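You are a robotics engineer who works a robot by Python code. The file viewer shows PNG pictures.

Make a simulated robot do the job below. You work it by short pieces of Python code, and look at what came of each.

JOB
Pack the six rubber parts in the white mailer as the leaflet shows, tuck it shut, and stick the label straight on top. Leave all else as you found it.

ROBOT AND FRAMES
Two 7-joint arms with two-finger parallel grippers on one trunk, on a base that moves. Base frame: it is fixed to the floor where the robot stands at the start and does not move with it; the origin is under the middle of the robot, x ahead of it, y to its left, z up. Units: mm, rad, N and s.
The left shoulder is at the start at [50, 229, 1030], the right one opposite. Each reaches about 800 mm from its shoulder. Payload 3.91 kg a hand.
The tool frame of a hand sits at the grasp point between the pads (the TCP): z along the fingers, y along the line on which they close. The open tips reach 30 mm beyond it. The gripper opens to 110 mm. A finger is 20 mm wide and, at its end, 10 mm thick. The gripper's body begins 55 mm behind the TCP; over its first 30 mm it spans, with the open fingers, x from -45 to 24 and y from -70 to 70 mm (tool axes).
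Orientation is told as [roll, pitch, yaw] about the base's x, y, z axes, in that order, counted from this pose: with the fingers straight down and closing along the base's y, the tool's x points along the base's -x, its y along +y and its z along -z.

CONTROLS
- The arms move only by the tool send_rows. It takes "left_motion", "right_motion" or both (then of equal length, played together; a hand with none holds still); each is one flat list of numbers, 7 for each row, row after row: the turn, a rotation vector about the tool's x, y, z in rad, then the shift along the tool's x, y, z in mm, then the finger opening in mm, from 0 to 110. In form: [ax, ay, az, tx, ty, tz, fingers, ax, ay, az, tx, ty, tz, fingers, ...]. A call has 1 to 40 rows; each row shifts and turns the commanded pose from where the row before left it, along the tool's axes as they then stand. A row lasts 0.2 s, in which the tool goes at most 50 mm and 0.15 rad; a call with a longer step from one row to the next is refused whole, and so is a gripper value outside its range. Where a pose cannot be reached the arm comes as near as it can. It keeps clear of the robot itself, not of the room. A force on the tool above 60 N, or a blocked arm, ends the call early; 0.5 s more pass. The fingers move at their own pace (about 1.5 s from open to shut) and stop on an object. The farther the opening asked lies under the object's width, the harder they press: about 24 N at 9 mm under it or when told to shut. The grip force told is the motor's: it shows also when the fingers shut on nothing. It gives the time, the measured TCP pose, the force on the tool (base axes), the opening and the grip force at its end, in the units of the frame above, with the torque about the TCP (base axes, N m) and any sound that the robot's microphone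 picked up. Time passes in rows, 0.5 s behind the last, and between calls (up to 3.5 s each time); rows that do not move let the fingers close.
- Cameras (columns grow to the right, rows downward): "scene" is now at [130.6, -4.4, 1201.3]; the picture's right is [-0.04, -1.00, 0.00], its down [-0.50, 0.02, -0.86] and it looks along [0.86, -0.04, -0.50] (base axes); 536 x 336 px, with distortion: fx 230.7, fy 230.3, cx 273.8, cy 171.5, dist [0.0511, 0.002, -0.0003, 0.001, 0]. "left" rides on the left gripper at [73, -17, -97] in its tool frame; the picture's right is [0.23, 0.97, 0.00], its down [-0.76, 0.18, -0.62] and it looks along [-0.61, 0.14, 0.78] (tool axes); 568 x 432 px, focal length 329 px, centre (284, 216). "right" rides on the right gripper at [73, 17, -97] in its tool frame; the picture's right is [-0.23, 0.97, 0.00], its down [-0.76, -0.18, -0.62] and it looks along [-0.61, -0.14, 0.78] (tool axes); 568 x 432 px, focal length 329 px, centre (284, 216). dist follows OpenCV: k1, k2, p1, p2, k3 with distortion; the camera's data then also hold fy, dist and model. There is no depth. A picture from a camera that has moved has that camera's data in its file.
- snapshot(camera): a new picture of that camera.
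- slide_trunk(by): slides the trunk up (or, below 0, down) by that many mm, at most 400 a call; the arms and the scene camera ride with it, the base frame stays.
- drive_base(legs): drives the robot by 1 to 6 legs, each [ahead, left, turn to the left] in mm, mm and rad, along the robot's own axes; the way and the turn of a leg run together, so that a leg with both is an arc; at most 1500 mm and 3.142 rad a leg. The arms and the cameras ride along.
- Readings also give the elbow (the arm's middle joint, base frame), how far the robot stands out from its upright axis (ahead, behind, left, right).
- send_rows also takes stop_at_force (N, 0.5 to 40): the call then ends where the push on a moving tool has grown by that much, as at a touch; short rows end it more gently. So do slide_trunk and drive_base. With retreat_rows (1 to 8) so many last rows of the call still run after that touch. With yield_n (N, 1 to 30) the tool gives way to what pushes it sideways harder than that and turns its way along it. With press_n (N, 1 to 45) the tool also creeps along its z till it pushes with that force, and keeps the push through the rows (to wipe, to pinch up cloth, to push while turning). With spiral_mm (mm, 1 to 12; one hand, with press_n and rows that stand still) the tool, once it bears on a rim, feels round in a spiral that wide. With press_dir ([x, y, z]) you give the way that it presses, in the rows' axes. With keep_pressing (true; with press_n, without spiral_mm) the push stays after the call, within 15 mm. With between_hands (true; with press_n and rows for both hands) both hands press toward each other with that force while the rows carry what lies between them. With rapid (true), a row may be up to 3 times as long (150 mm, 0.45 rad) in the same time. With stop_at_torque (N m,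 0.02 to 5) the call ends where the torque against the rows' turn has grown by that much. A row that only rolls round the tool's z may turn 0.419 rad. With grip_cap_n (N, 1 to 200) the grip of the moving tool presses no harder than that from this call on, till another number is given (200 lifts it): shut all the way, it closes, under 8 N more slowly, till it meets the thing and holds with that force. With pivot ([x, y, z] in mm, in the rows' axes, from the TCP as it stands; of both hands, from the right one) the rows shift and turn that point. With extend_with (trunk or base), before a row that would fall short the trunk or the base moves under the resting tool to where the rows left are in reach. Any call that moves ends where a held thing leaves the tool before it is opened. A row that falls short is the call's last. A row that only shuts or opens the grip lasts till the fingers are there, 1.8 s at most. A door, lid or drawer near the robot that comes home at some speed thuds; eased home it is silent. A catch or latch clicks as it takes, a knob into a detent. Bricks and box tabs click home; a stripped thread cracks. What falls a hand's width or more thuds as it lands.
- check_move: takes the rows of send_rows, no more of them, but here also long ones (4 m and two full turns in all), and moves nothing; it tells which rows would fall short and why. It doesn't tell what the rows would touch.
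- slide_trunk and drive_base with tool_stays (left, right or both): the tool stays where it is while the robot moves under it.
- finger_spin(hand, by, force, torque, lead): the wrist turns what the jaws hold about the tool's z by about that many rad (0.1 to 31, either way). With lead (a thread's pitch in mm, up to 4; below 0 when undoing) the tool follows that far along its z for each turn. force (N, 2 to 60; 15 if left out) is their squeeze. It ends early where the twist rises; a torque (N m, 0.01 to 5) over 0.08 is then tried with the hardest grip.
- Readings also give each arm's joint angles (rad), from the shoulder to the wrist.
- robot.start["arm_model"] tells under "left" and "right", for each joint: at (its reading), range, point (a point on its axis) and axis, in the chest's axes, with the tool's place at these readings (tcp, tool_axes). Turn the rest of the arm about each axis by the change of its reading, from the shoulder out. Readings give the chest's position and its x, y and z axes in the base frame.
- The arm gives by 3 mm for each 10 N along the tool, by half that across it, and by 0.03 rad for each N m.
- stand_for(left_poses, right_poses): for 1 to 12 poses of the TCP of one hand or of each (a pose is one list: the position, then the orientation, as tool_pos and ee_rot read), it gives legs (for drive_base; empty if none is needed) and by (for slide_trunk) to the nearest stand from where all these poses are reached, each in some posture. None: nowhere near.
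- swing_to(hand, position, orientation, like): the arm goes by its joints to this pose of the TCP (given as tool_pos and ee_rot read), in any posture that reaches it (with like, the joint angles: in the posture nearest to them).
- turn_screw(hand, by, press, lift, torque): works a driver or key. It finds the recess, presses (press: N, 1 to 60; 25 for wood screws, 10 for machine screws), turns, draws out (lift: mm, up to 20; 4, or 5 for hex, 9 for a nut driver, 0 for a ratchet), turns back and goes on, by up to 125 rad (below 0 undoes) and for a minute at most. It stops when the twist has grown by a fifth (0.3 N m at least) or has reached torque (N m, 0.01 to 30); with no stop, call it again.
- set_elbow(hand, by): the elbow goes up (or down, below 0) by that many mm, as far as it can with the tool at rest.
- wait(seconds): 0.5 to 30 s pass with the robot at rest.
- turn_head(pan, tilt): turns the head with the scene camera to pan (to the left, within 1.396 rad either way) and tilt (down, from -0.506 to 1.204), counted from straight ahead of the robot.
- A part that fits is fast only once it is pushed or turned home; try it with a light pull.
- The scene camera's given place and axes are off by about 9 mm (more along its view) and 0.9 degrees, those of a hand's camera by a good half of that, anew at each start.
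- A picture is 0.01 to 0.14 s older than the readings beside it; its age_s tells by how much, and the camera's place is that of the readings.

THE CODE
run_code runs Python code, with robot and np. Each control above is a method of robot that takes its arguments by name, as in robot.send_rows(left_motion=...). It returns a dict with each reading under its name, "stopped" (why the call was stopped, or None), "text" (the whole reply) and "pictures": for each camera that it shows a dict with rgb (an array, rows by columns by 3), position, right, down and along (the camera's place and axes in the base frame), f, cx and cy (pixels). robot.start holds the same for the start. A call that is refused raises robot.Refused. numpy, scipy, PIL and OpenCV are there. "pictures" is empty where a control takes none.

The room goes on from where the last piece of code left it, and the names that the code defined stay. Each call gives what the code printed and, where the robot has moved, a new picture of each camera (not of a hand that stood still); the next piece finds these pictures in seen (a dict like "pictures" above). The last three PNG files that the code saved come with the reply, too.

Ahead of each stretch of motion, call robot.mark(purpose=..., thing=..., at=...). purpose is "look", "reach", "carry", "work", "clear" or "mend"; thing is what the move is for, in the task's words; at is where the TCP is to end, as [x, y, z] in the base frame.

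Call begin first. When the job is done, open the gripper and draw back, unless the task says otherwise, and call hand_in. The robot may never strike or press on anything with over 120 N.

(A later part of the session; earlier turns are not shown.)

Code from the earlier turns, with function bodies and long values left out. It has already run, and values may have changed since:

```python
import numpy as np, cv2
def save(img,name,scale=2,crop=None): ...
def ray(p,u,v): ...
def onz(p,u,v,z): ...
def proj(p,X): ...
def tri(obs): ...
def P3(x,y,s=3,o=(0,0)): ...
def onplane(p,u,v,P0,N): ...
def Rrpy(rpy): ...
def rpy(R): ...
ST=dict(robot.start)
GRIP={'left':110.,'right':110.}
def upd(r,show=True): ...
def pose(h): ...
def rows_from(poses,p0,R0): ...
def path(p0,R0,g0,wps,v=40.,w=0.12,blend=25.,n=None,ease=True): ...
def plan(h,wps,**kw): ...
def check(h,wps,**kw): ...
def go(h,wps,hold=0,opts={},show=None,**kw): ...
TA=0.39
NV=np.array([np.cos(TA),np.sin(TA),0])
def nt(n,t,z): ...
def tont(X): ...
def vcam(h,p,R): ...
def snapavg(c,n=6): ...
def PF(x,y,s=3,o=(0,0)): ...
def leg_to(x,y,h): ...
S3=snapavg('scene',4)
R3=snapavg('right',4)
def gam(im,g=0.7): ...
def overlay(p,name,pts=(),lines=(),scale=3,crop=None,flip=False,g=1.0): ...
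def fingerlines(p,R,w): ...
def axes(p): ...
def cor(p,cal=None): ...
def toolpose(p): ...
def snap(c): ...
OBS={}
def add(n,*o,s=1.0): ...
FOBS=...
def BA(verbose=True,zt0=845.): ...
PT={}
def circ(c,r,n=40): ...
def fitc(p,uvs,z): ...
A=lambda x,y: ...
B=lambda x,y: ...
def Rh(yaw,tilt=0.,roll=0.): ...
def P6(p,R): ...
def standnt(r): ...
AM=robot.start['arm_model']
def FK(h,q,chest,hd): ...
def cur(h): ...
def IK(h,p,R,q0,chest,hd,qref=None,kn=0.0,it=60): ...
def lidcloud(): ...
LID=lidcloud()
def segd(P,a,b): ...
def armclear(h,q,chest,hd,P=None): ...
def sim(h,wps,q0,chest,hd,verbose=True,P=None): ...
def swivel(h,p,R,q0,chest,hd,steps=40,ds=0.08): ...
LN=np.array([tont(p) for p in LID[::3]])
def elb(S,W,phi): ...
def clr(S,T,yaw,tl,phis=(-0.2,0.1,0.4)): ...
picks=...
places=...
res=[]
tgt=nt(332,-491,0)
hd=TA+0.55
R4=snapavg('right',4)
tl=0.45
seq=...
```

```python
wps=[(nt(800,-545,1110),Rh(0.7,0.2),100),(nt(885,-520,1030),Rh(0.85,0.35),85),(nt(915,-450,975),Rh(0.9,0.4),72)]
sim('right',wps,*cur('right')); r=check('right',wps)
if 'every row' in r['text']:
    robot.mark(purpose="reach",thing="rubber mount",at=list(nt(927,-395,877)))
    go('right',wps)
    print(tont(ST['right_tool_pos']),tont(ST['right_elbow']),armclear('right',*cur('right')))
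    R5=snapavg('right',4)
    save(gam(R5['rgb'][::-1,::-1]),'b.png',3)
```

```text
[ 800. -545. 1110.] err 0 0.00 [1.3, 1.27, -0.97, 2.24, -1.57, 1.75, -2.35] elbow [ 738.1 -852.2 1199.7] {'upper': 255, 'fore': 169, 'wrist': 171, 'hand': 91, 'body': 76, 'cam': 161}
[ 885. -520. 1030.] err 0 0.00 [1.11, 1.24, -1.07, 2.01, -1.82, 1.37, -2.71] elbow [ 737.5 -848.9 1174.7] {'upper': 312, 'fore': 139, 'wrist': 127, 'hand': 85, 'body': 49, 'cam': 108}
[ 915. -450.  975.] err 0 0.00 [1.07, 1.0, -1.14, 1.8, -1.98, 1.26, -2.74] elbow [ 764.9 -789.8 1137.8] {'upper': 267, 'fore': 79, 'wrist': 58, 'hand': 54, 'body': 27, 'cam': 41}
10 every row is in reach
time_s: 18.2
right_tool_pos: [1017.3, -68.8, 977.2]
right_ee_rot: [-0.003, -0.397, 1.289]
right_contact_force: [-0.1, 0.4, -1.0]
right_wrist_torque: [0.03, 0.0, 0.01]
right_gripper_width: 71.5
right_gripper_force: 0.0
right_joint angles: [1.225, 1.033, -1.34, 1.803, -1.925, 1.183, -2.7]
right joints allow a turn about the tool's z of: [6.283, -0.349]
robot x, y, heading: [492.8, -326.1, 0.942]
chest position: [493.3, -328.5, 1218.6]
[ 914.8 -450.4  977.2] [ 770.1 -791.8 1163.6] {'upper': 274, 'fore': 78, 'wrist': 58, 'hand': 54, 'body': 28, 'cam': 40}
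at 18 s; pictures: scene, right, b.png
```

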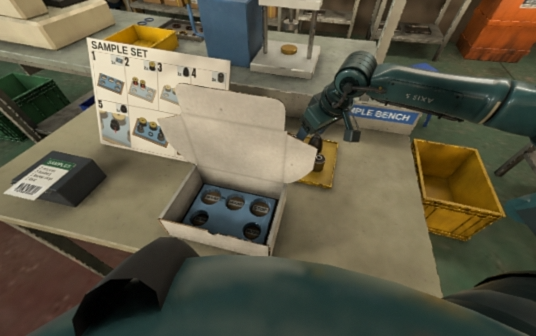

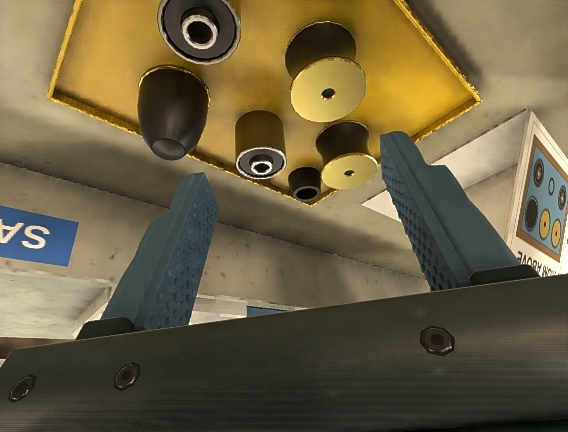

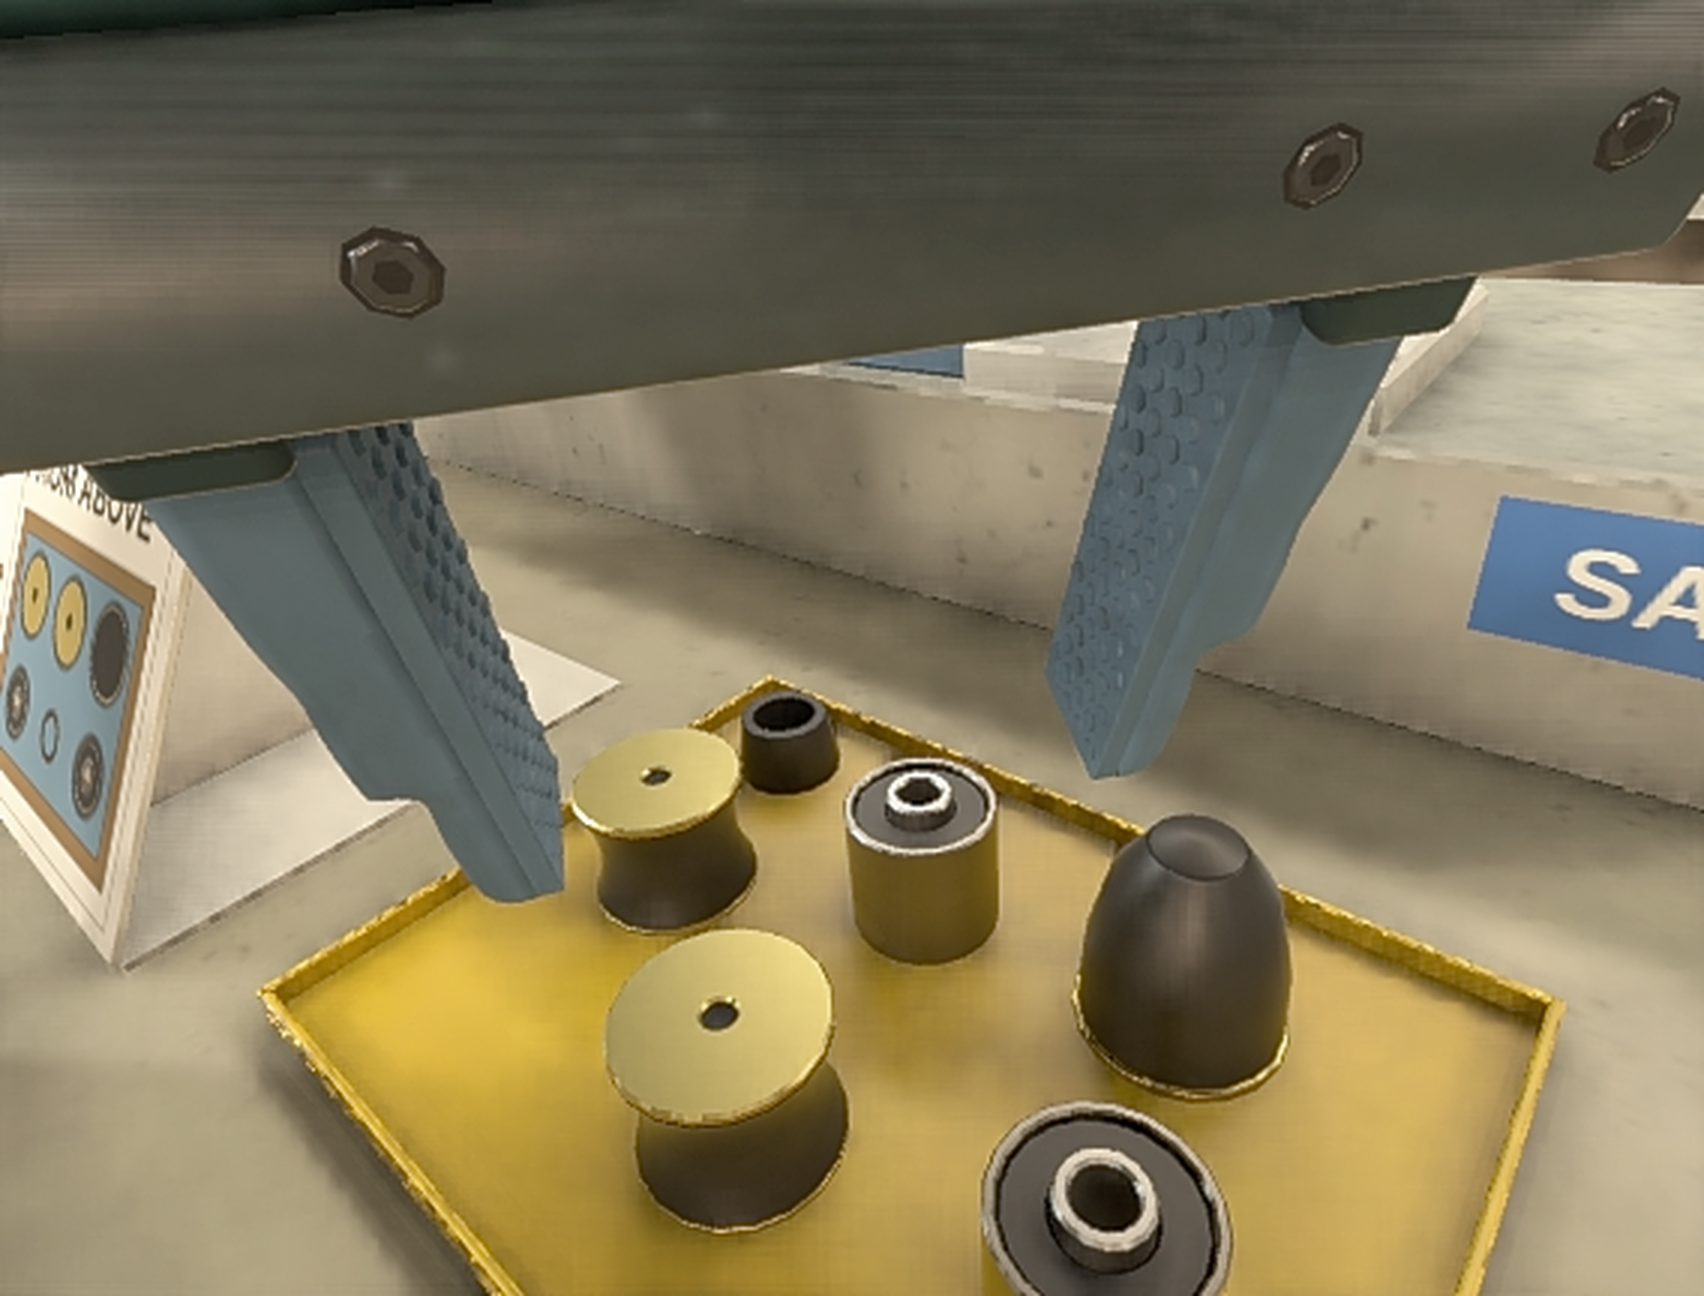

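```python
A=lambda x,y:PF(x,y,9,(125,145)); B=lambda x,y:PF(x,y,7,(0,270))
add('mA',(R3,A(324,393)),(R4,PF(754,601)),(R5,PF(656,775)),s=0.5)
add('mB',(R4,PF(868,717)),(R5,PF(719,1013)),s=0.5)
add('bM',(R3,A(760,260)),(R4,PF(906,586)),(R5,PF(919,790)),s=0.5)
add('bR',(R3,A(1226,578)),(R4,PF(1051,745)),(R5,PF(1103,1198)),s=0.5)
add('st',(R3,A(1160,200)),(R4,PF(1052,598)),(R5,PF(1198,847)),s=0.7)
add('bo',(R3,A(384,213)),(R4,PF(783,537)),(R5,PF(785,713)),s=0.5)
add('trayBL',(R3,A(250,148)),(R4,PF(742,507)),(R5,PF(770,675)))
add('trayBR',(R5,PF(1565,1002)))
add('T_trayFR',(R4,PF(1115,966)))
add('wingR1',(R4,PF(994,849)));add('wingR2',(R4,PF(969,952)))
add('STOPlab_FL',(R4,PF(574,1105)),s=0.7);add('M2lab_FL',(R4,PF(429,1049)),s=0.7);add('M1lab_FL',(R4,PF(287,995)),s=0.7)
add('boxBRtop',(R4,PF(800,978)))
FOBS+=[('right',1,-1,71.5,*PF(1093,779)),('right',-1,-1,71.5,*PF(1045,672)),('right',1,1,71.5,*PF(565,888)),('right',-1,1,71.5,*PF(558,765))]
x=BA(verbose=['mA','mB','bM','bR','st','bo','tray','lab_','wing'])
```

```text
cal {'scene': array([ 6.2, 11.3,  0.7, -0.1, 17.9, -8.1]), 'left': array([ 0. , -3.6,  5.6,  5.8,  3.8, -2.3]), 'right': array([-2. ,  0.5,  6.3,  8.5, -9.9, -6.3])} 
sd [2.4 2.4 1.2 3.6 3.2 1.5 0.6 1.  0.9 3.9 3.3 2.  0.4 0.9 0.9 1.6 2.2 1.7 2.1 1.2 0.1] 
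table,tipz,tipx [823.   26.1   9.4]
boxBRtop [ 789.8 -413.5  900.1] [1.4 1.5 3.6] [[0.2, -0.3], [1.1, 0.1], [0.5, 0.5], [0.1, 0.7]]
boxBLtop [ 797.6 -164.2  895.6] [2.9 1.3 2.3] [[-0.4, 0.1], [-0.0, 1.5], [-0.1, -0.9], [-0.7, 0.1]]
boxFLtop [ 626.2 -165.1  898.6] [2.  1.2 2. ] [[0.6, -0.5], [0.5, -0.3], [-0.2, 0.3], [0.7, -0.6]]
T_boxFL [ 624.7 -163.8  823.1] [1.9 1.3 2.1] [[0.5, -0.6], [0.2, 0.2], [-0.3, 0.6], [-0.0, 0.3]]
boxFRtop [ 625.9 -413.9  895.3] [3.5 2.1 4.3] [[-0.7, -0.3], [0.3, 0.4]]
T_boxFR [ 624.9 -414.2  822.9] [2.7 2.1 2.3] [[0.2, -0.9], [-0.3, 0.1]]
T_boxBR [ 797.1 -412.6  823. ] [2.7 3.  2.4] [[-0.0, 0.0]]
wingR1 [ 789.3 -467.  1035.3] [1.6 1.  2.7] [[0.4, -0.9], [-0.3, -0.8], [-0.4, 0.4], [-0.7, 0.5]]
wingR2 [ 788.3 -467.7  973.7] [1.5 1.  3.1] [[-0.0, -0.9], [0.4, -0.4], [-0.7, -0.3], [-0.3, 0.6]]
wingL1 [ 793.5 -111.5 1032.4] [3.3 2.2 2.4] [[-0.2, -1.3], [0.2, 0.4], [-0.2, 0.4]]
T_trayFR [ 864.2 -530.7  823.1] [1.7 1.2 2.3] [[-0.5, -0.6], [0.9, -0.3], [-1.4, 0.4], [0.0, 0.8]]
trayBR [1064.9 -537.2  830.4] [21.3  6.7 20.2] [[0.5, -0.6], [-0.5, 0.2], [-0.3, 0.2]]
STOPlab_FL [ 736.7 -336.8  829.8] [0.9 2.3 5.7] [[0.1, -0.7], [0.5, -0.1], [-0.0, 0.3]]
M2lab_FL [ 736.  -273.   834.7] [0.8 3.1 5.8] [[-0.4, -0.4], [1.0, 0.2], [0.4, 0.3]]
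M1lab_FL [ 736.3 -204.7  832.3] [0.9 3.6 5.4] [[0.4, -0.3], [0.4, 0.3], [-0.2, 0.2]]
mA [ 975.5 -319.1  863.6] [0.6 1.7 1.6] [[0.1, -0.2], [-0.1, 0.1], [-0.0, 0.0]]
mB [ 925.8 -396.1  864.7] [0.5 1.5 1.9] [[-0.0, 0.2], [0.0, -0.1]]
bM [1006.5 -390.9  868.9] [1.2 1.9 2. ] [[0.2, -0.0], [-0.3, 0.2], [0.0, -0.1]]
bR [ 933.6 -480.4  871.3] [1.4 1.4 3.1] [[0.1, -0.3], [-0.3, -0.2], [-0.0, 0.1]]
st [1012.2 -463.4  880.8] [2.9 2.4 3.3] [[0.1, -0.1], [-0.2, 0.2], [0.1, -0.1]]
bo [1039.1 -309.5  845.7] [1.  2.2 1.9] [[-0.2, -0.1], [0.1, 0.1], [0.0, 0.0]]
trayBL [1069.5 -271.3  832.2] [2.3 4.2 3.5] [[-0.3, -0.5], [-0.1, 1.3], [0.3, -0.3]]
[[-0.3, -0.2], [-0.5, -0.2], [0.5, 0.0], [-0.2, 0.2], [0.1, -0.2], [0.0, -0.5], [-0.0, 0.1], [-0.1, 1.1], [0.8, 0.0], [0.5, -0.3], [-0.4, 0.1], [-0.1, 0.2]]
at 18 s; pictures: none, as the robot has not moved
```

```python
C5=cor(R5)
def at(n,z): return np.r_[PT[n][:2],z]
L=[]
for n in('mA','mB'): L+=[circ(at(n,865),25),circ(at(n,825.5),25)]
for n in('bM','bR'): L+=[circ(at(n,865),20),circ(at(n,829),20)]
L+=[circ(at('st',881),10),circ(at('st',825.5),26),circ(at('bo',846),13.5),circ(at('bo',825.5),17)]
overlay(C5,'a.png',lines=L,scale=5,crop=(170,210,450,432),flip=True,g=0.7)
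p5,Rr5=toolpose(R5)
for n,uv in[('tip outer',PF(490,897)),('a',PF(440,840)),('step in',PF(420,802)),('step out',PF(365,797)),('b',PF(295,690)),('root',PF(150,503))]:
    X=onplane(C5,*uv,p5+Rr5@[8,0,0],Rr5[:,0]); print(n,Rr5.T@(X-p5)-[0,35.75,0])
C4=cor(R4)
L=[circ(nt(740.5,t,842),27.5) for t in(-220,-287.5,-355.5)]+[circ(nt(672.5,t,842),23) for t in(-220,-355.5)]
overlay(C4,'b.png',lines=L,scale=6,crop=(0,270,280,432),flip=True,g=0.7)
```

```text
tip outer [ 8.   9.7 27.1]
a [ 8.  10.9 10.8]
step in [ 8.  10.3  2.1]
step out [ 8.  14.9 -0.8]
b [  8.   14.1 -19.8]
root [  8.   14.5 -42.8]
at 18 s; pictures: a.png, b.png
```

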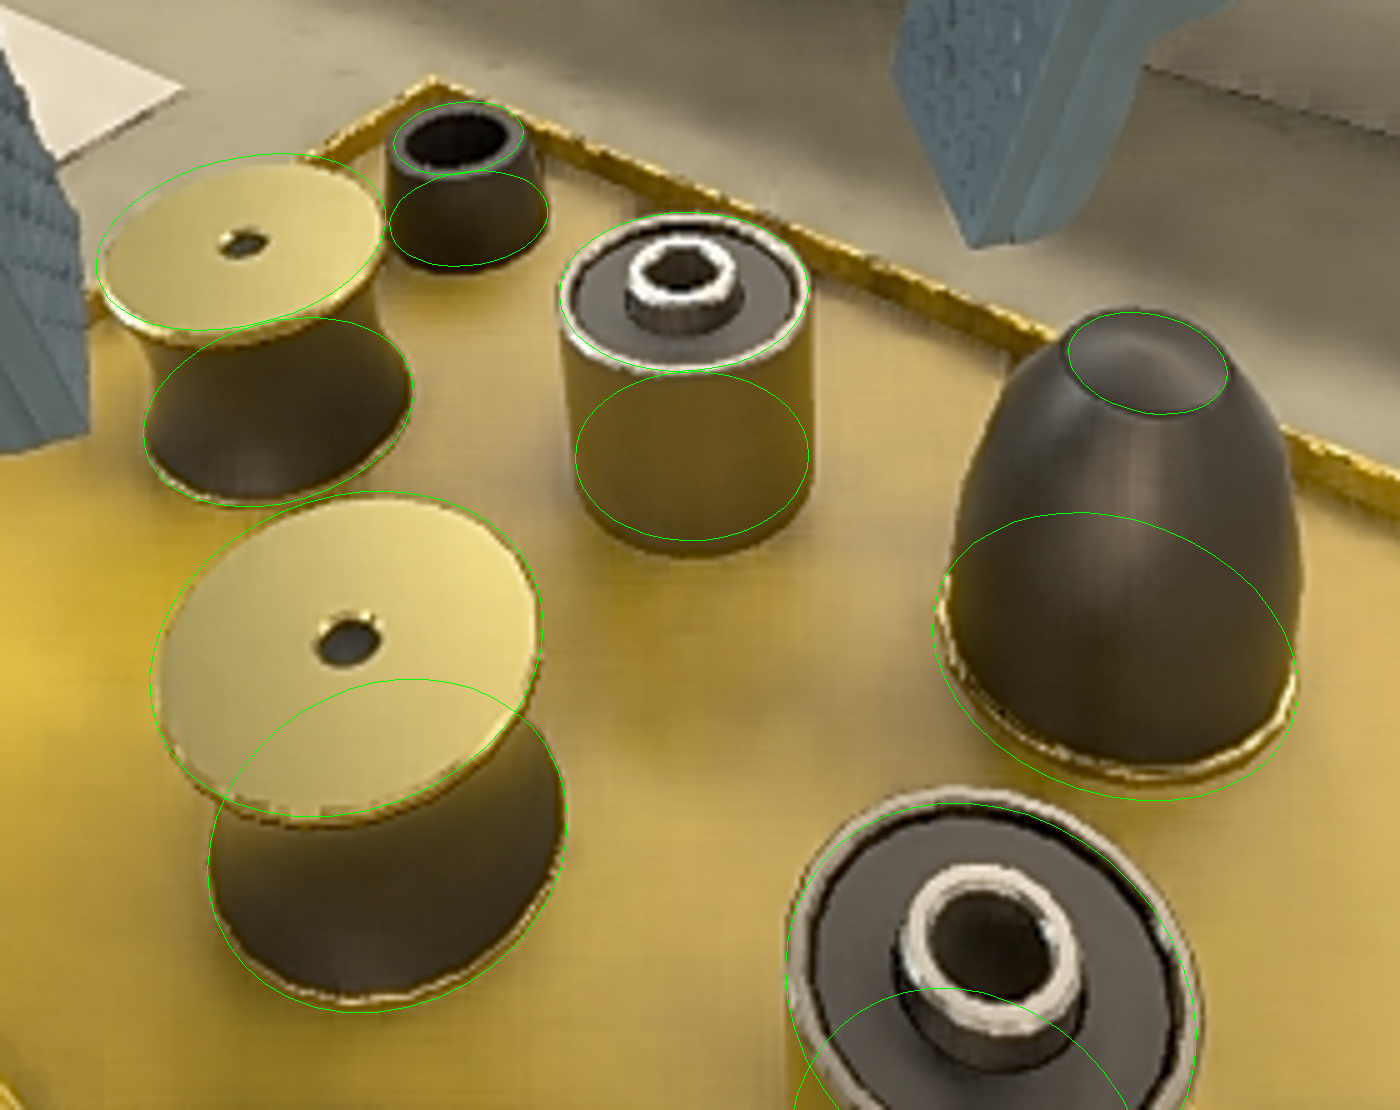

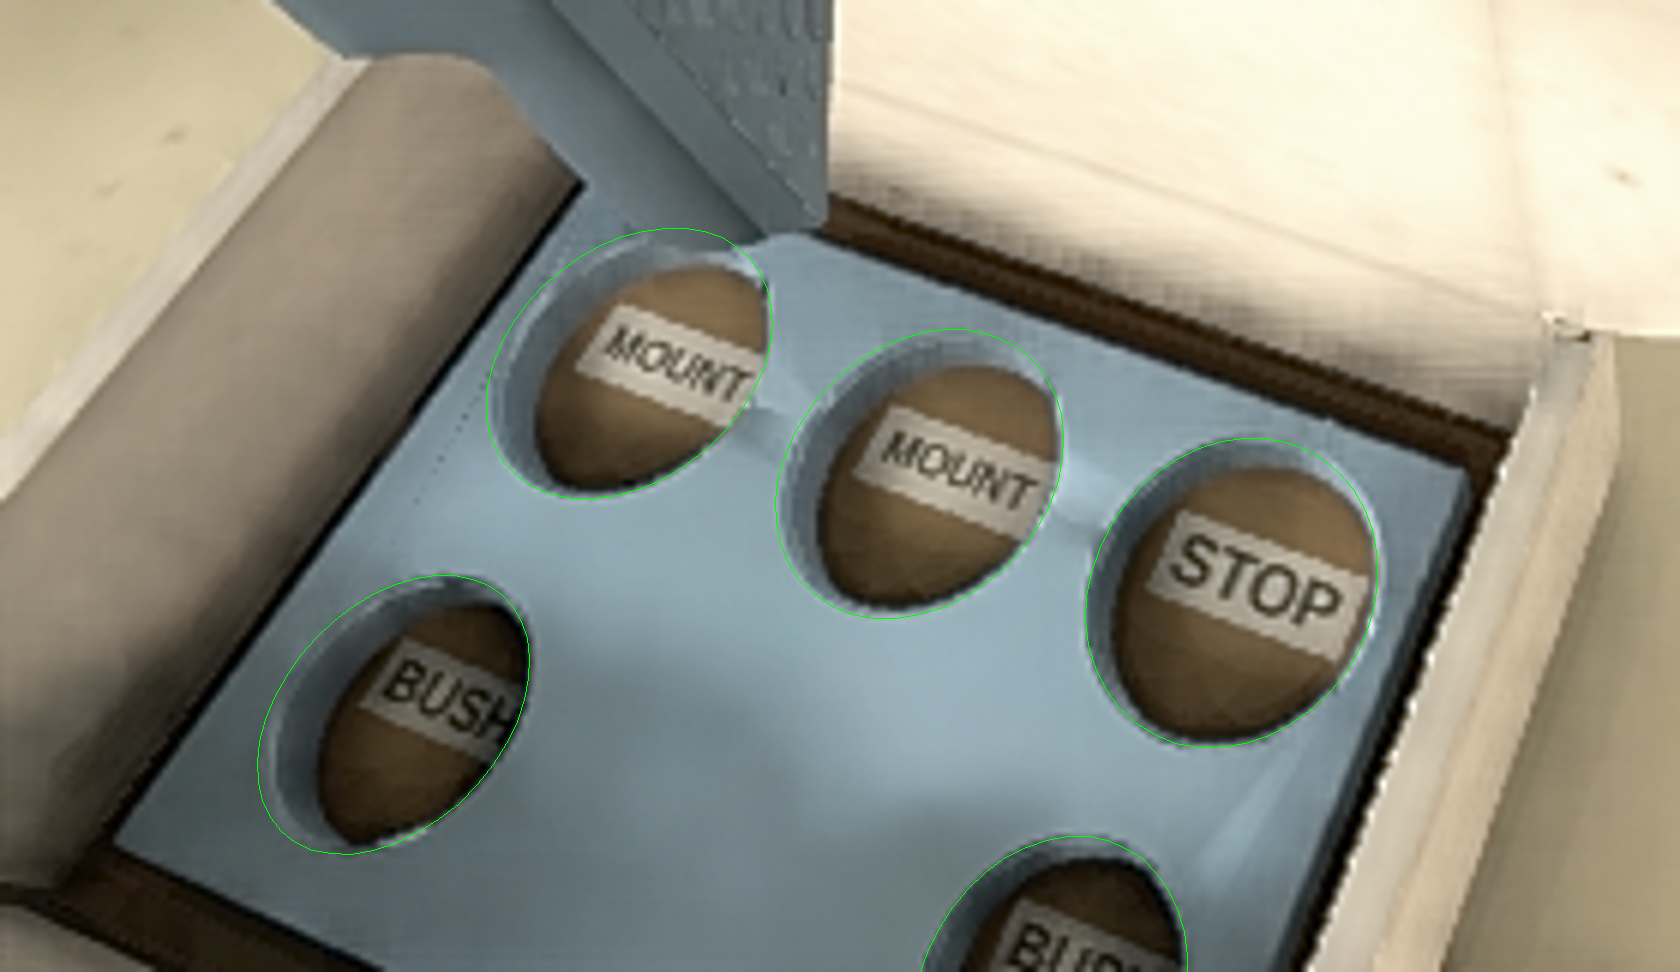

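```python
def dirv(yaw): return np.array([np.cos(TA+yaw),np.sin(TA+yaw),0])
UP=np.array([0,0,1.])
Rg=Rh(0.9,0.4); G=at('mB',863)-12*Rg[:,2]
wps=[(G-15*dirv(0.9)+48*UP,Rg,68),(G,Rg,66)]
sim('right',wps,*cur('right')); r=check('right',wps,v=25)
robot.mark(purpose="reach",thing="rubber mount",at=list(G))
go('right',wps,v=25,blend=12)
print(tont(G),tont(ST['right_tool_pos']))
R6=snap('right'); C6=cor(R6)
overlay(C6,'a.png',lines=[circ(at('mB',865),25)],scale=3,flip=True,g=0.7)
```

```text
[ 913.6 -411.6  922.1] err 0 0.00 [1.16, 0.89, -1.39, 1.68, -2.03, 1.09, -2.65] elbow [ 778.8 -754.  1137.3] {'upper': 239, 'fore': 42, 'wrist': 19, 'hand': 38, 'body': 23, 'cam': 11}
[ 922.9 -399.8  874.1] err 0 0.00 [1.09, 0.81, -1.42, 1.54, -2.07, 1.0, -2.68] elbow [ 778.2 -733.6 1116.8] {'upper': 216, 'fore': 27, 'wrist': 6, 'hand': 36, 'body': 27, 'cam': 12}
7 every row is in reach
time_s: 20.0
right_tool_pos: [1005.3, -17.8, 872.5]
right_ee_rot: [0.006, -0.396, 1.287]
right_contact_force: [0.0, -0.5, 0.2]
right_wrist_torque: [-0.01, 0.02, -0.02]
right_gripper_width: 66.0
right_gripper_force: 0.1
right_joint angles: [1.087, 0.806, -1.412, 1.532, -2.065, 0.998, -2.688]
right joints allow a turn about the tool's z of: [6.283, -0.349]
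robot x, y, heading: [492.8, -326.1, 0.942]
chest position: [493.2, -328.5, 1218.7]
[ 922.9 -399.8  874.1] [ 923.  -398.7  872.5]
at 20 s; pictures: scene, right, a.png
```

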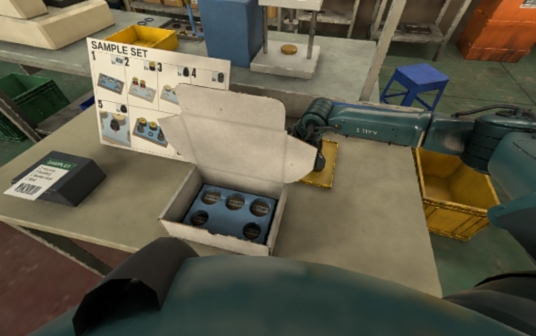

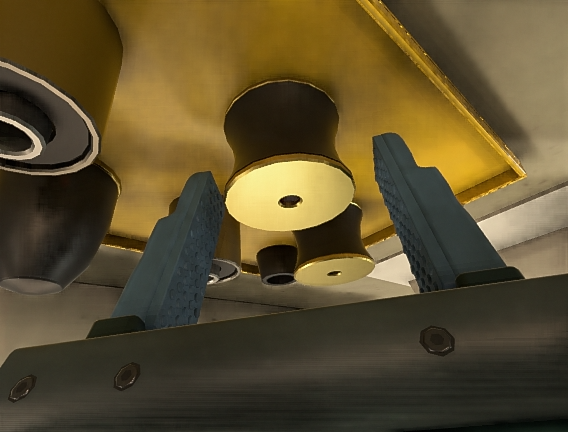

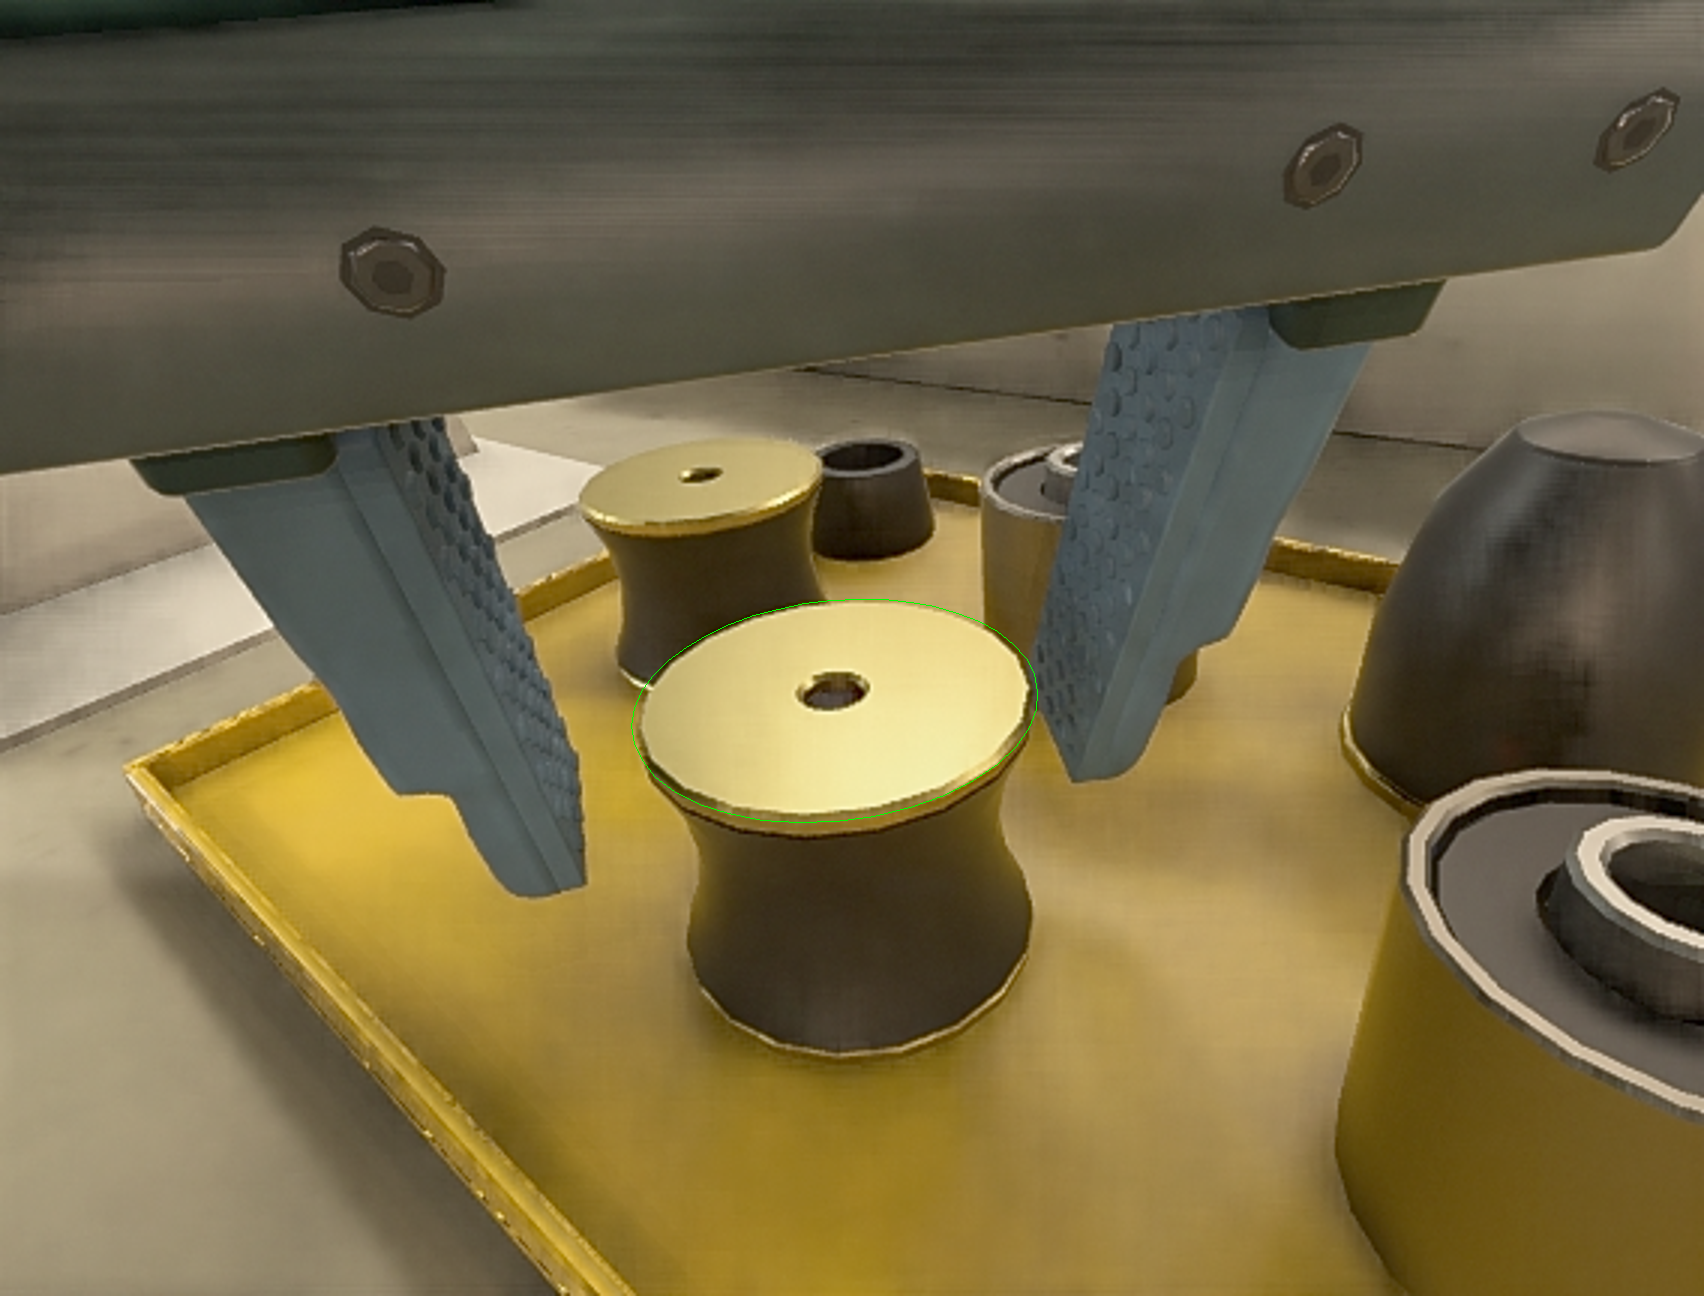

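```python
LID=LID-4*NV  # lid measured at n=791
_ac=armclear
def armclear(h,q,chest,hd,P=None):
    d=_ac(h,q,chest,hd,P); P=LID if P is None else P
    p,R,_,_=FK(h,q,chest,hd)
    d['part']=round(segd(P,p+12*R[:,2],p+12*R[:,2]-35*UP)-27)
    d['fing']=round(min(segd(P,p+R@[0,s*36,20],p+R@[0,s*38,-55]) for s in(-1,1))-14)
    return d
def grip(h,w,**o):
    r=robot.send_rows(**{h+'_motion':[0,0,0,0,0,0,float(w)]},**o); GRIP[h]=float(w); upd(r,False)
    print('grip',ST[h+'_gripper_width'],ST[h+'_gripper_force'],ST[h+'_contact_force'],r['stopped']); return r
POCK={'M1':nt(740.5,-220,0),'M2':nt(740.5,-287.5,0),'ST':nt(740.5,-355.5,0),'B1':nt(672.5,-220,0),'B2':nt(672.5,-355.5,0),'BO':nt(672.5,-287.7,0)}
def around(tl): return [(nt(918,-480,985),Rh(0.8,tl),None),(nt(845,-555,1015),Rh(0.55,tl),None),(nt(765,-545,1015),Rh(0.35,tl),None),(nt(722,-445,995),Rh(0.15,tl),None)]
tl=0.4; Rp=Rh(0,tl); H=POCK['M2']+(864+48)*UP-12*Rp[:,2]
wps=[(G+55*UP+8*NV,Rg,None)]+around(tl)+[(nt(722,-335,965),Rp,None),(H,Rp,None)]
sim('right',wps,*cur('right')); r=check('right',wps)
```

```text
[ 930.9 -399.8  929.1] err 0 0.00 [1.18, 0.84, -1.38, 1.59, -2.0, 1.11, -2.71] elbow [ 783.4 -738.8 1137.8] {'upper': 220, 'fore': 43, 'wrist': 21, 'hand': 50, 'body': 41, 'cam': 22, 'part': 112, 'fing': 79}
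[ 918. -480.  985.] err 0 0.00 [1.22, 1.12, -1.32, 1.86, -1.93, 1.19, -2.63] elbow [ 759.5 -813.9 1170.4] {'upper': 250, 'fore': 67, 'wrist': 43, 'hand': 60, 'body': 39, 'cam': 30, 'part': 106, 'fing': 73}
[ 845. -555. 1015.] err 0 0.00 [1.21, 1.42, -1.29, 2.26, -1.97, 1.28, -2.25] elbow [ 707.6 -884.9 1200.2] {'upper': 305, 'fore': 111, 'wrist': 99, 'hand': 60, 'body': 25, 'cam': 72, 'part': 76, 'fing': 48}
[ 765. -545. 1015.] err 5 0.02 [1.19, 1.35, -1.31, 2.51, -2.1, 1.5, -1.76] elbow [ 721.3 -870.  1191.2] {'upper': 321, 'fore': 143, 'wrist': 142, 'hand': 73, 'body': 37, 'cam': 121, 'part': 52, 'fing': 32}
[ 722. -445.  995.] err 0 0.00 [1.19, 0.79, -1.38, 2.39, -2.2, 1.85, -1.25] elbow [ 786.7 -721.  1134.6] {'upper': 209, 'fore': 105, 'wrist': 86, 'hand': 58, 'body': 50, 'cam': 138, 'part': 22, 'fing': 28}
[ 722. -335.  965.] err 0 0.00 [1.18, 0.4, -1.43, 1.98, -2.27, 1.88, -1.13] elbow [ 779.3 -603.9 1109.6] {'upper': 93, 'fore': 48, 'wrist': 71, 'hand': 60, 'body': 51, 'cam': 153, 'part': 35, 'fing': 42}
[ 735.8 -287.5  923.1] err 0 0.00 [1.15, 0.28, -1.49, 1.73, -2.34, 1.76, -1.2] elbow [ 765.1 -570.  1096.8] {'upper': 59, 'fore': 30, 'wrist': 54, 'hand': 46, 'body': 41, 'cam': 139, 'part': 24, 'fing': 33}
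18 right hand would fall short: row 10 (row 10: joint 4 at its end (1 is at the shoulder); short by 4.0 mm and 0.0 rad; another posture of the arm reaches the last pose; with extend_with the robot looks for a place from which the rows are in reach)
at 20 s; pictures: scene
```

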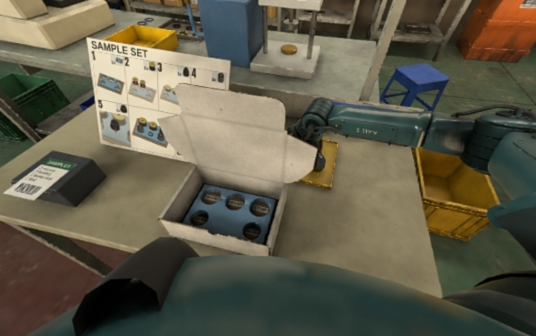

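```python
def around(tl): return [(nt(918,-480,985),Rh(0.8,tl),None),(nt(850,-545,1018),Rh(0.5,tl),None),(nt(772,-530,1020),Rh(0.3,tl),None),(nt(724,-440,995),Rh(0.12,tl),None)]
wps=[(G+55*UP+8*NV,Rg,None)]+around(tl)+[(nt(720,-335,968),Rp,None),(H,Rp,None)]
sim('right',wps[1:5],*cur('right')); r=check('right',wps,v=35)
if 'every row' in r['text']:
    robot.mark(purpose="reach",thing="rubber mount",at=list(G))
    grip('right',39)
    if 44<ST['right_gripper_width']<52:
        robot.mark(purpose="carry",thing="rubber mount",at=list(H-48*UP))
        go('right',wps,v=35)
        print(tont(H),tont(ST['right_tool_pos']),tont(ST['right_elbow']),armclear('right',*cur('right')))
        R7=snapavg('right',4); C7=cor(R7)
        overlay(C7,'a.png',lines=[circ(POCK[k]+842*UP,27.5 if k in('M1','M2','ST') else 23) for k in POCK],scale=3,flip=True,g=0.7)
```

```text
[ 918. -480.  985.] err 0 0.00 [1.22, 1.12, -1.32, 1.86, -1.93, 1.19, -2.63] elbow [ 759.4 -813.9 1170.2] {'upper': 237, 'fore': 42, 'wrist': 15, 'hand': 44, 'body': 36, 'cam': 23, 'part': 106, 'fing': 73}
[ 850. -545. 1018.] err 0 0.00 [1.22, 1.36, -1.29, 2.24, -1.99, 1.33, -2.19] elbow [ 718.3 -873.7 1195.8] {'upper': 303, 'fore': 108, 'wrist': 96, 'hand': 59, 'body': 24, 'cam': 67, 'part': 73, 'fing': 46}
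[ 772. -530. 1020.] err 0 0.00 [1.22, 1.26, -1.3, 2.48, -2.09, 1.56, -1.69] elbow [ 737.2 -850.3 1184.9] {'upper': 312, 'fore': 131, 'wrist': 128, 'hand': 63, 'body': 31, 'cam': 111, 'part': 36, 'fing': 19}
[ 724. -440.  995.] err 0 0.00 [1.2, 0.76, -1.39, 2.37, -2.2, 1.86, -1.23] elbow [ 788.2 -713.9 1134.9] {'upper': 203, 'fore': 100, 'wrist': 83, 'hand': 55, 'body': 44, 'cam': 129, 'part': 16, 'fing': 20}
20 every row is in reach
grip 48.6 23.8 [-0.7, -0.1, 0.4] None
time_s: 25.3
right_tool_pos: [790.0, 12.1, 921.6]
right_ee_rot: [0.004, -0.406, 0.397]
right_contact_force: [-0.3, 0.6, -0.1]
right_wrist_torque: [0.01, 0.01, -0.01]
right_gripper_width: 48.6
right_gripper_force: 23.0
right_joint angles: [1.292, 0.281, -1.649, 1.737, -2.227, 1.642, -1.105]
right joints allow a turn about the tool's z of: [4.538, -2.094]
robot x, y, heading: [492.8, -326.1, 0.942]
chest position: [493.3, -328.4, 1218.3]
[ 735.8 -287.5  923.1] [ 735.3 -289.2  921.6] [ 777.5 -563.6 1133.8] {'upper': 74, 'fore': 25, 'wrist': 56, 'hand': 47, 'body': 41, 'cam': 140, 'part': 23, 'fing': 33}
at 25 s; pictures: scene, right, a.png
```

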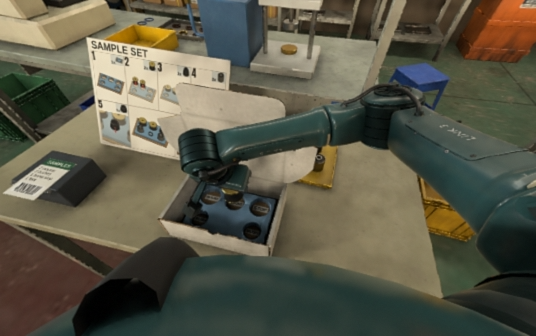

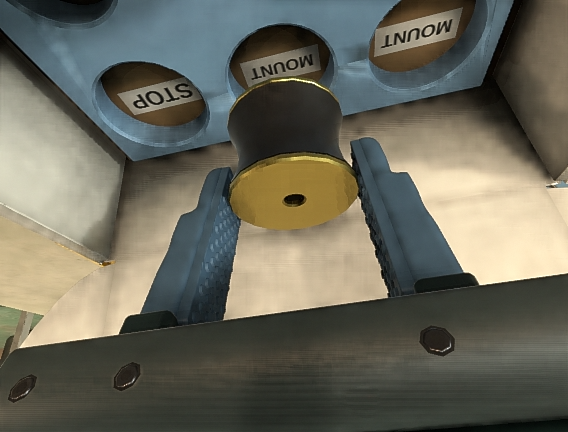

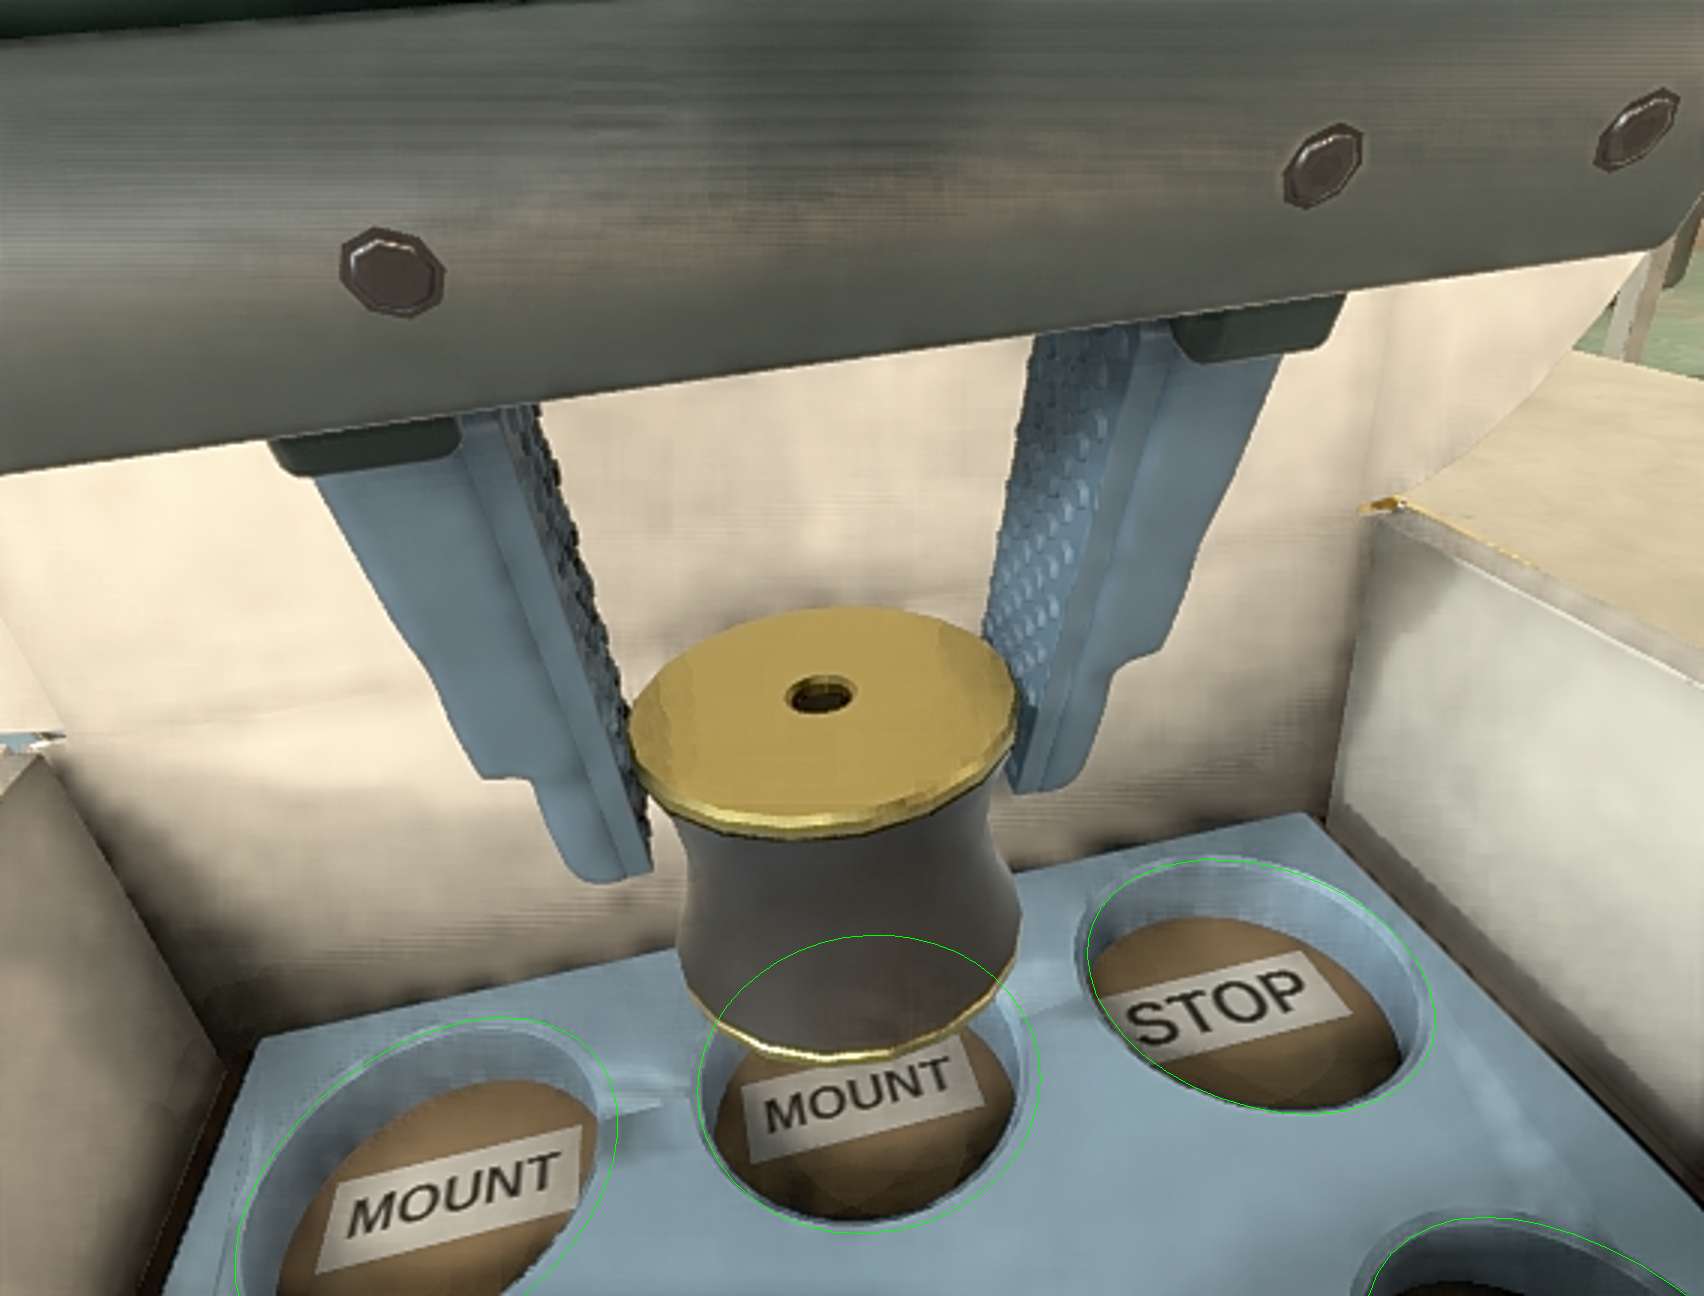

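```python
add('STOPlab_FR',(R7,PF(1352,1012)),(R4,PF(1335,662,6,(0,270))),s=0.7)
add('STOPlab_BR',(R7,PF(1304,951)),s=0.7); add('STOPlab_BR',(R4,PF(1369,580,6,(0,270))),s=3)
add('M2lab_FL',(R7,PF(749,1163)),s=0.7); add('M1lab_FL',(R7,PF(314,1273)),s=0.7)
add('insBL',(R7,PF(258,1038)))
add('insBR',(R7,PF(1306,813)),(R4,PF(1464,468,6,(0,270))),(S3,P3(1213,507,10,(165,140))))
add('mB',(R6,PF(833,691)),s=0.5); add('mA',(R6,PF(702,475)),s=0.5); add('bo',(R6,PF(861,457)),s=0.7); add('st',(R6,PF(1612,436)),s=1)
add('trayFL',(R6,PF(125,768)),(R5,PF(258,992)))
del OBS['STOPlab_BR']
x=BA(verbose=['mA','mB','bM','bR','st','bo','lab_','ins'])
C7=cor(R7)
zi=(PT['insBL'][2]+PT['insBR'][2])/2
for n,pts in [('M1',[(238,1240),(300,1110),(400,1040),(500,1018),(590,1060),(607,1130),(570,1230)]),('M2',[(692,1090),(720,1170),(790,1222),(870,1230),(960,1197),(1020,1130),(1030,1060)]),
   ('ST',[(1076,950),(1120,875),(1220,853),(1340,895),(1425,1000),(1390,1088),(1290,1113),(1160,1068)])]:
    c,r_,e_=fitc(C7,[PF(*p) for p in pts],zi); print(n,tont(c),round(2*r_,1),e_)
p7,Rr7=toolpose(R7)
Xh=onplane(C7,*PF(821,694),p7,Rr7[:,1]); print('hole in hand (y=0 plane)',Rr7.T@(Xh-p7),tont(Xh))
p6,Rr6=toolpose(R6); print('before',Rr6.T@(PT['mB']-p6))
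```

```text
cal {'scene': array([ 4.9, 11.5,  1.1, -0.6, 18.1, -8. ]), 'left': array([-0.5, -4. ,  6.1,  6.2,  6.8, -1.6]), 'right': array([-2.4, -0.3,  6.9,  6.1, -8.1, -5. ])} 
sd [2.3 2.3 1.2 3.5 3.2 1.5 0.6 0.9 0.8 3.7 3.3 2.  0.2 0.8 0.8 1.4 1.3 1.5 2.1 1.1 0.1] 
table,tipz,tipx [822.5  26.8   9.4]
boxBRtop [ 790.6 -412.8  898.9] [1.4 1.5 3.5] [[0.2, -0.5], [1.1, 0.2], [0.6, 0.3], [0.1, 0.8]]
boxBLtop [ 797.5 -163.1  895.2] [2.9 1.3 2.2] [[-0.4, 0.1], [-0.0, 1.5], [-0.0, -1.0], [-0.7, -0.1]]
boxFLtop [ 625.8 -164.   898.1] [2.  1.1 2. ] [[0.6, -0.4], [0.5, -0.2], [-0.2, 0.3], [0.7, -0.6]]
T_boxFL [ 624.4 -162.6  822.6] [1.9 1.2 2. ] [[0.6, -0.4], [0.2, 0.2], [-0.4, 0.5], [-0.0, 0.3]]
boxFRtop [ 625.5 -412.7  895. ] [3.4 2.  4.3] [[-0.6, -0.3], [0.2, 0.4]]
T_boxFR [ 624.6 -412.9  822.3] [2.7 2.1 2.2] [[0.3, -0.8], [-0.3, 0.1]]
T_boxBR [ 798.  -411.9  822.5] [2.7 3.  2.3] [[-0.0, -0.0]]
STOPlab_FL [ 737.5 -335.5  827.8] [0.8 2.3 5.7] [[0.1, -1.0], [0.5, -0.2], [-0.1, 0.3]]
M2lab_FL [ 739.8 -266.   825.1] [0.8 0.6 1.4] [[-0.1, 0.1], [-0.3, 0.5], [0.7, 2.3], [-0.4, -0.2]]
M1lab_FL [ 739.1 -197.9  826. ] [0.8 1.4 1.8] [[1.3, 0.1], [-0.8, 0.3], [0.5, 1.8], [-0.6, -0.2]]
insBL [ 777.1 -183.4  839.6] [1.3 1.9 2. ] [[0.5, 0.5], [-0.3, 0.6], [-0.2, -0.1]]
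mA [ 976.1 -318.6  863.5] [0.4 1.1 1.1] [[-0.1, -0.4], [-0.3, 0.1], [-0.3, 0.4], [0.3, -0.1]]
mB [ 926.3 -395.7  864.1] [0.4 0.9 1.2] [[-0.2, -0.0], [-0.1, 0.1], [0.1, -0.0]]
bM [1007.3 -390.1  868.1] [1.1 1.7 1.8] [[0.3, -0.4], [-0.3, 0.1], [-0.1, 0.1]]
bR [ 933.9 -479.9  870.6] [1.3 1.3 2.9] [[0.1, -0.7], [-0.4, -0.3], [-0.0, 0.3]]
st [1013.5 -462.5  879.4] [1.  0.8 1.1] [[0.2, -0.5], [-0.1, 0.3], [0.1, 0.2], [-0.3, -0.2]]
bo [1039.2 -308.7  845.8] [0.8 1.5 1.2] [[-0.1, -0.5], [0.2, -0.0], [0.2, 0.3], [-0.6, -0.1]]
STOPlab_FR [ 738.1 -375.1  827.2] [0.8 0.6 1.2] [[-0.3, -0.2], [0.2, 1.0]]
insBR [ 775.1 -388.4  840.7] [1.2 0.7 1.4] [[0.2, 0.2], [-0.3, -0.4], [-0.5, 0.2]]
[[-0.4, -0.1], [-0.5, -0.1], [0.8, -0.1], [-0.0, 0.1], [0.2, -0.2], [-0.0, -0.5], [-0.1, 0.0], [-0.2, 1.1], [0.9, 0.1], [0.5, -0.3], [-0.1, 0.0], [0.1, 0.1]]
M1 [ 743.  -218.4  840.2] 54.5 [-0.5  0.5  0.1 -0.2 -0.2 -0.1  0.3]
M2 [ 742.3 -286.5  840.2] 54.9 [ 0.  -0.1  0.2 -0.  -0.2  0.1 -0. ]
ST [ 743.3 -355.   840.2] 56.5 [-0.1  0.2  0.6 -0.7 -0.1  0.4  0.4 -0.6]
hole in hand (y=0 plane) [-0.5  0.   8.9] [ 739.1 -286.9  913. ]
before [-0.5 -1.5  8.8]
at 25 s; pictures: none, as the robot has not moved
```

```python
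POCK.update(M1=nt(742.7,-218.5,0),M2=nt(742.6,-286.6,0),ST=nt(742.8,-354.8,0),B1=nt(674.5,-218.8,0),B2=nt(674.5,-355,0),BO=nt(674.5,-287,0))
p,R=pose('right'); d=POCK['M2']-Xh; d[2]=0
E=p+d+(864-Xh[2]-1.5)*UP
robot.mark(purpose="carry",thing="rubber mount",at=list(E))
go('right',[(p+d-20*UP,None,None),(E,None,None)],v=8,blend=4,opts=dict(stop_at_force=5))
print(tont(E),tont(ST['right_tool_pos']))
```

```text
time_s: 27.5
right_tool_pos: [793.6, 15.4, 890.2]
right_ee_rot: [0.004, -0.405, 0.397]
right_contact_force: [-0.5, -0.1, -0.9]
right_wrist_torque: [0.0, 0.04, 0.03]
right_gripper_width: 48.6
right_gripper_force: 22.9
right_joint angles: [1.246, 0.271, -1.691, 1.679, -2.274, 1.58, -1.108]
right joints allow a turn about the tool's z of: [4.538, -2.094]
robot x, y, heading: [492.8, -326.1, 0.942]
chest position: [493.2, -328.6, 1218.2]
stopped in row 6 (right hand): the force on the tool changed by as much as was asked; the commanded pose now lies on the row's line, as far along as the tool got
STOPPED stopped in row 6 (right hand): the force on the tool changed by as much as was asked; the commanded pose now lies on the row's line, as far along as the tool got
[ 738.7 -288.9  871.1] [ 739.9 -287.5  890.2]
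at 28 s; pictures: scene, right
```

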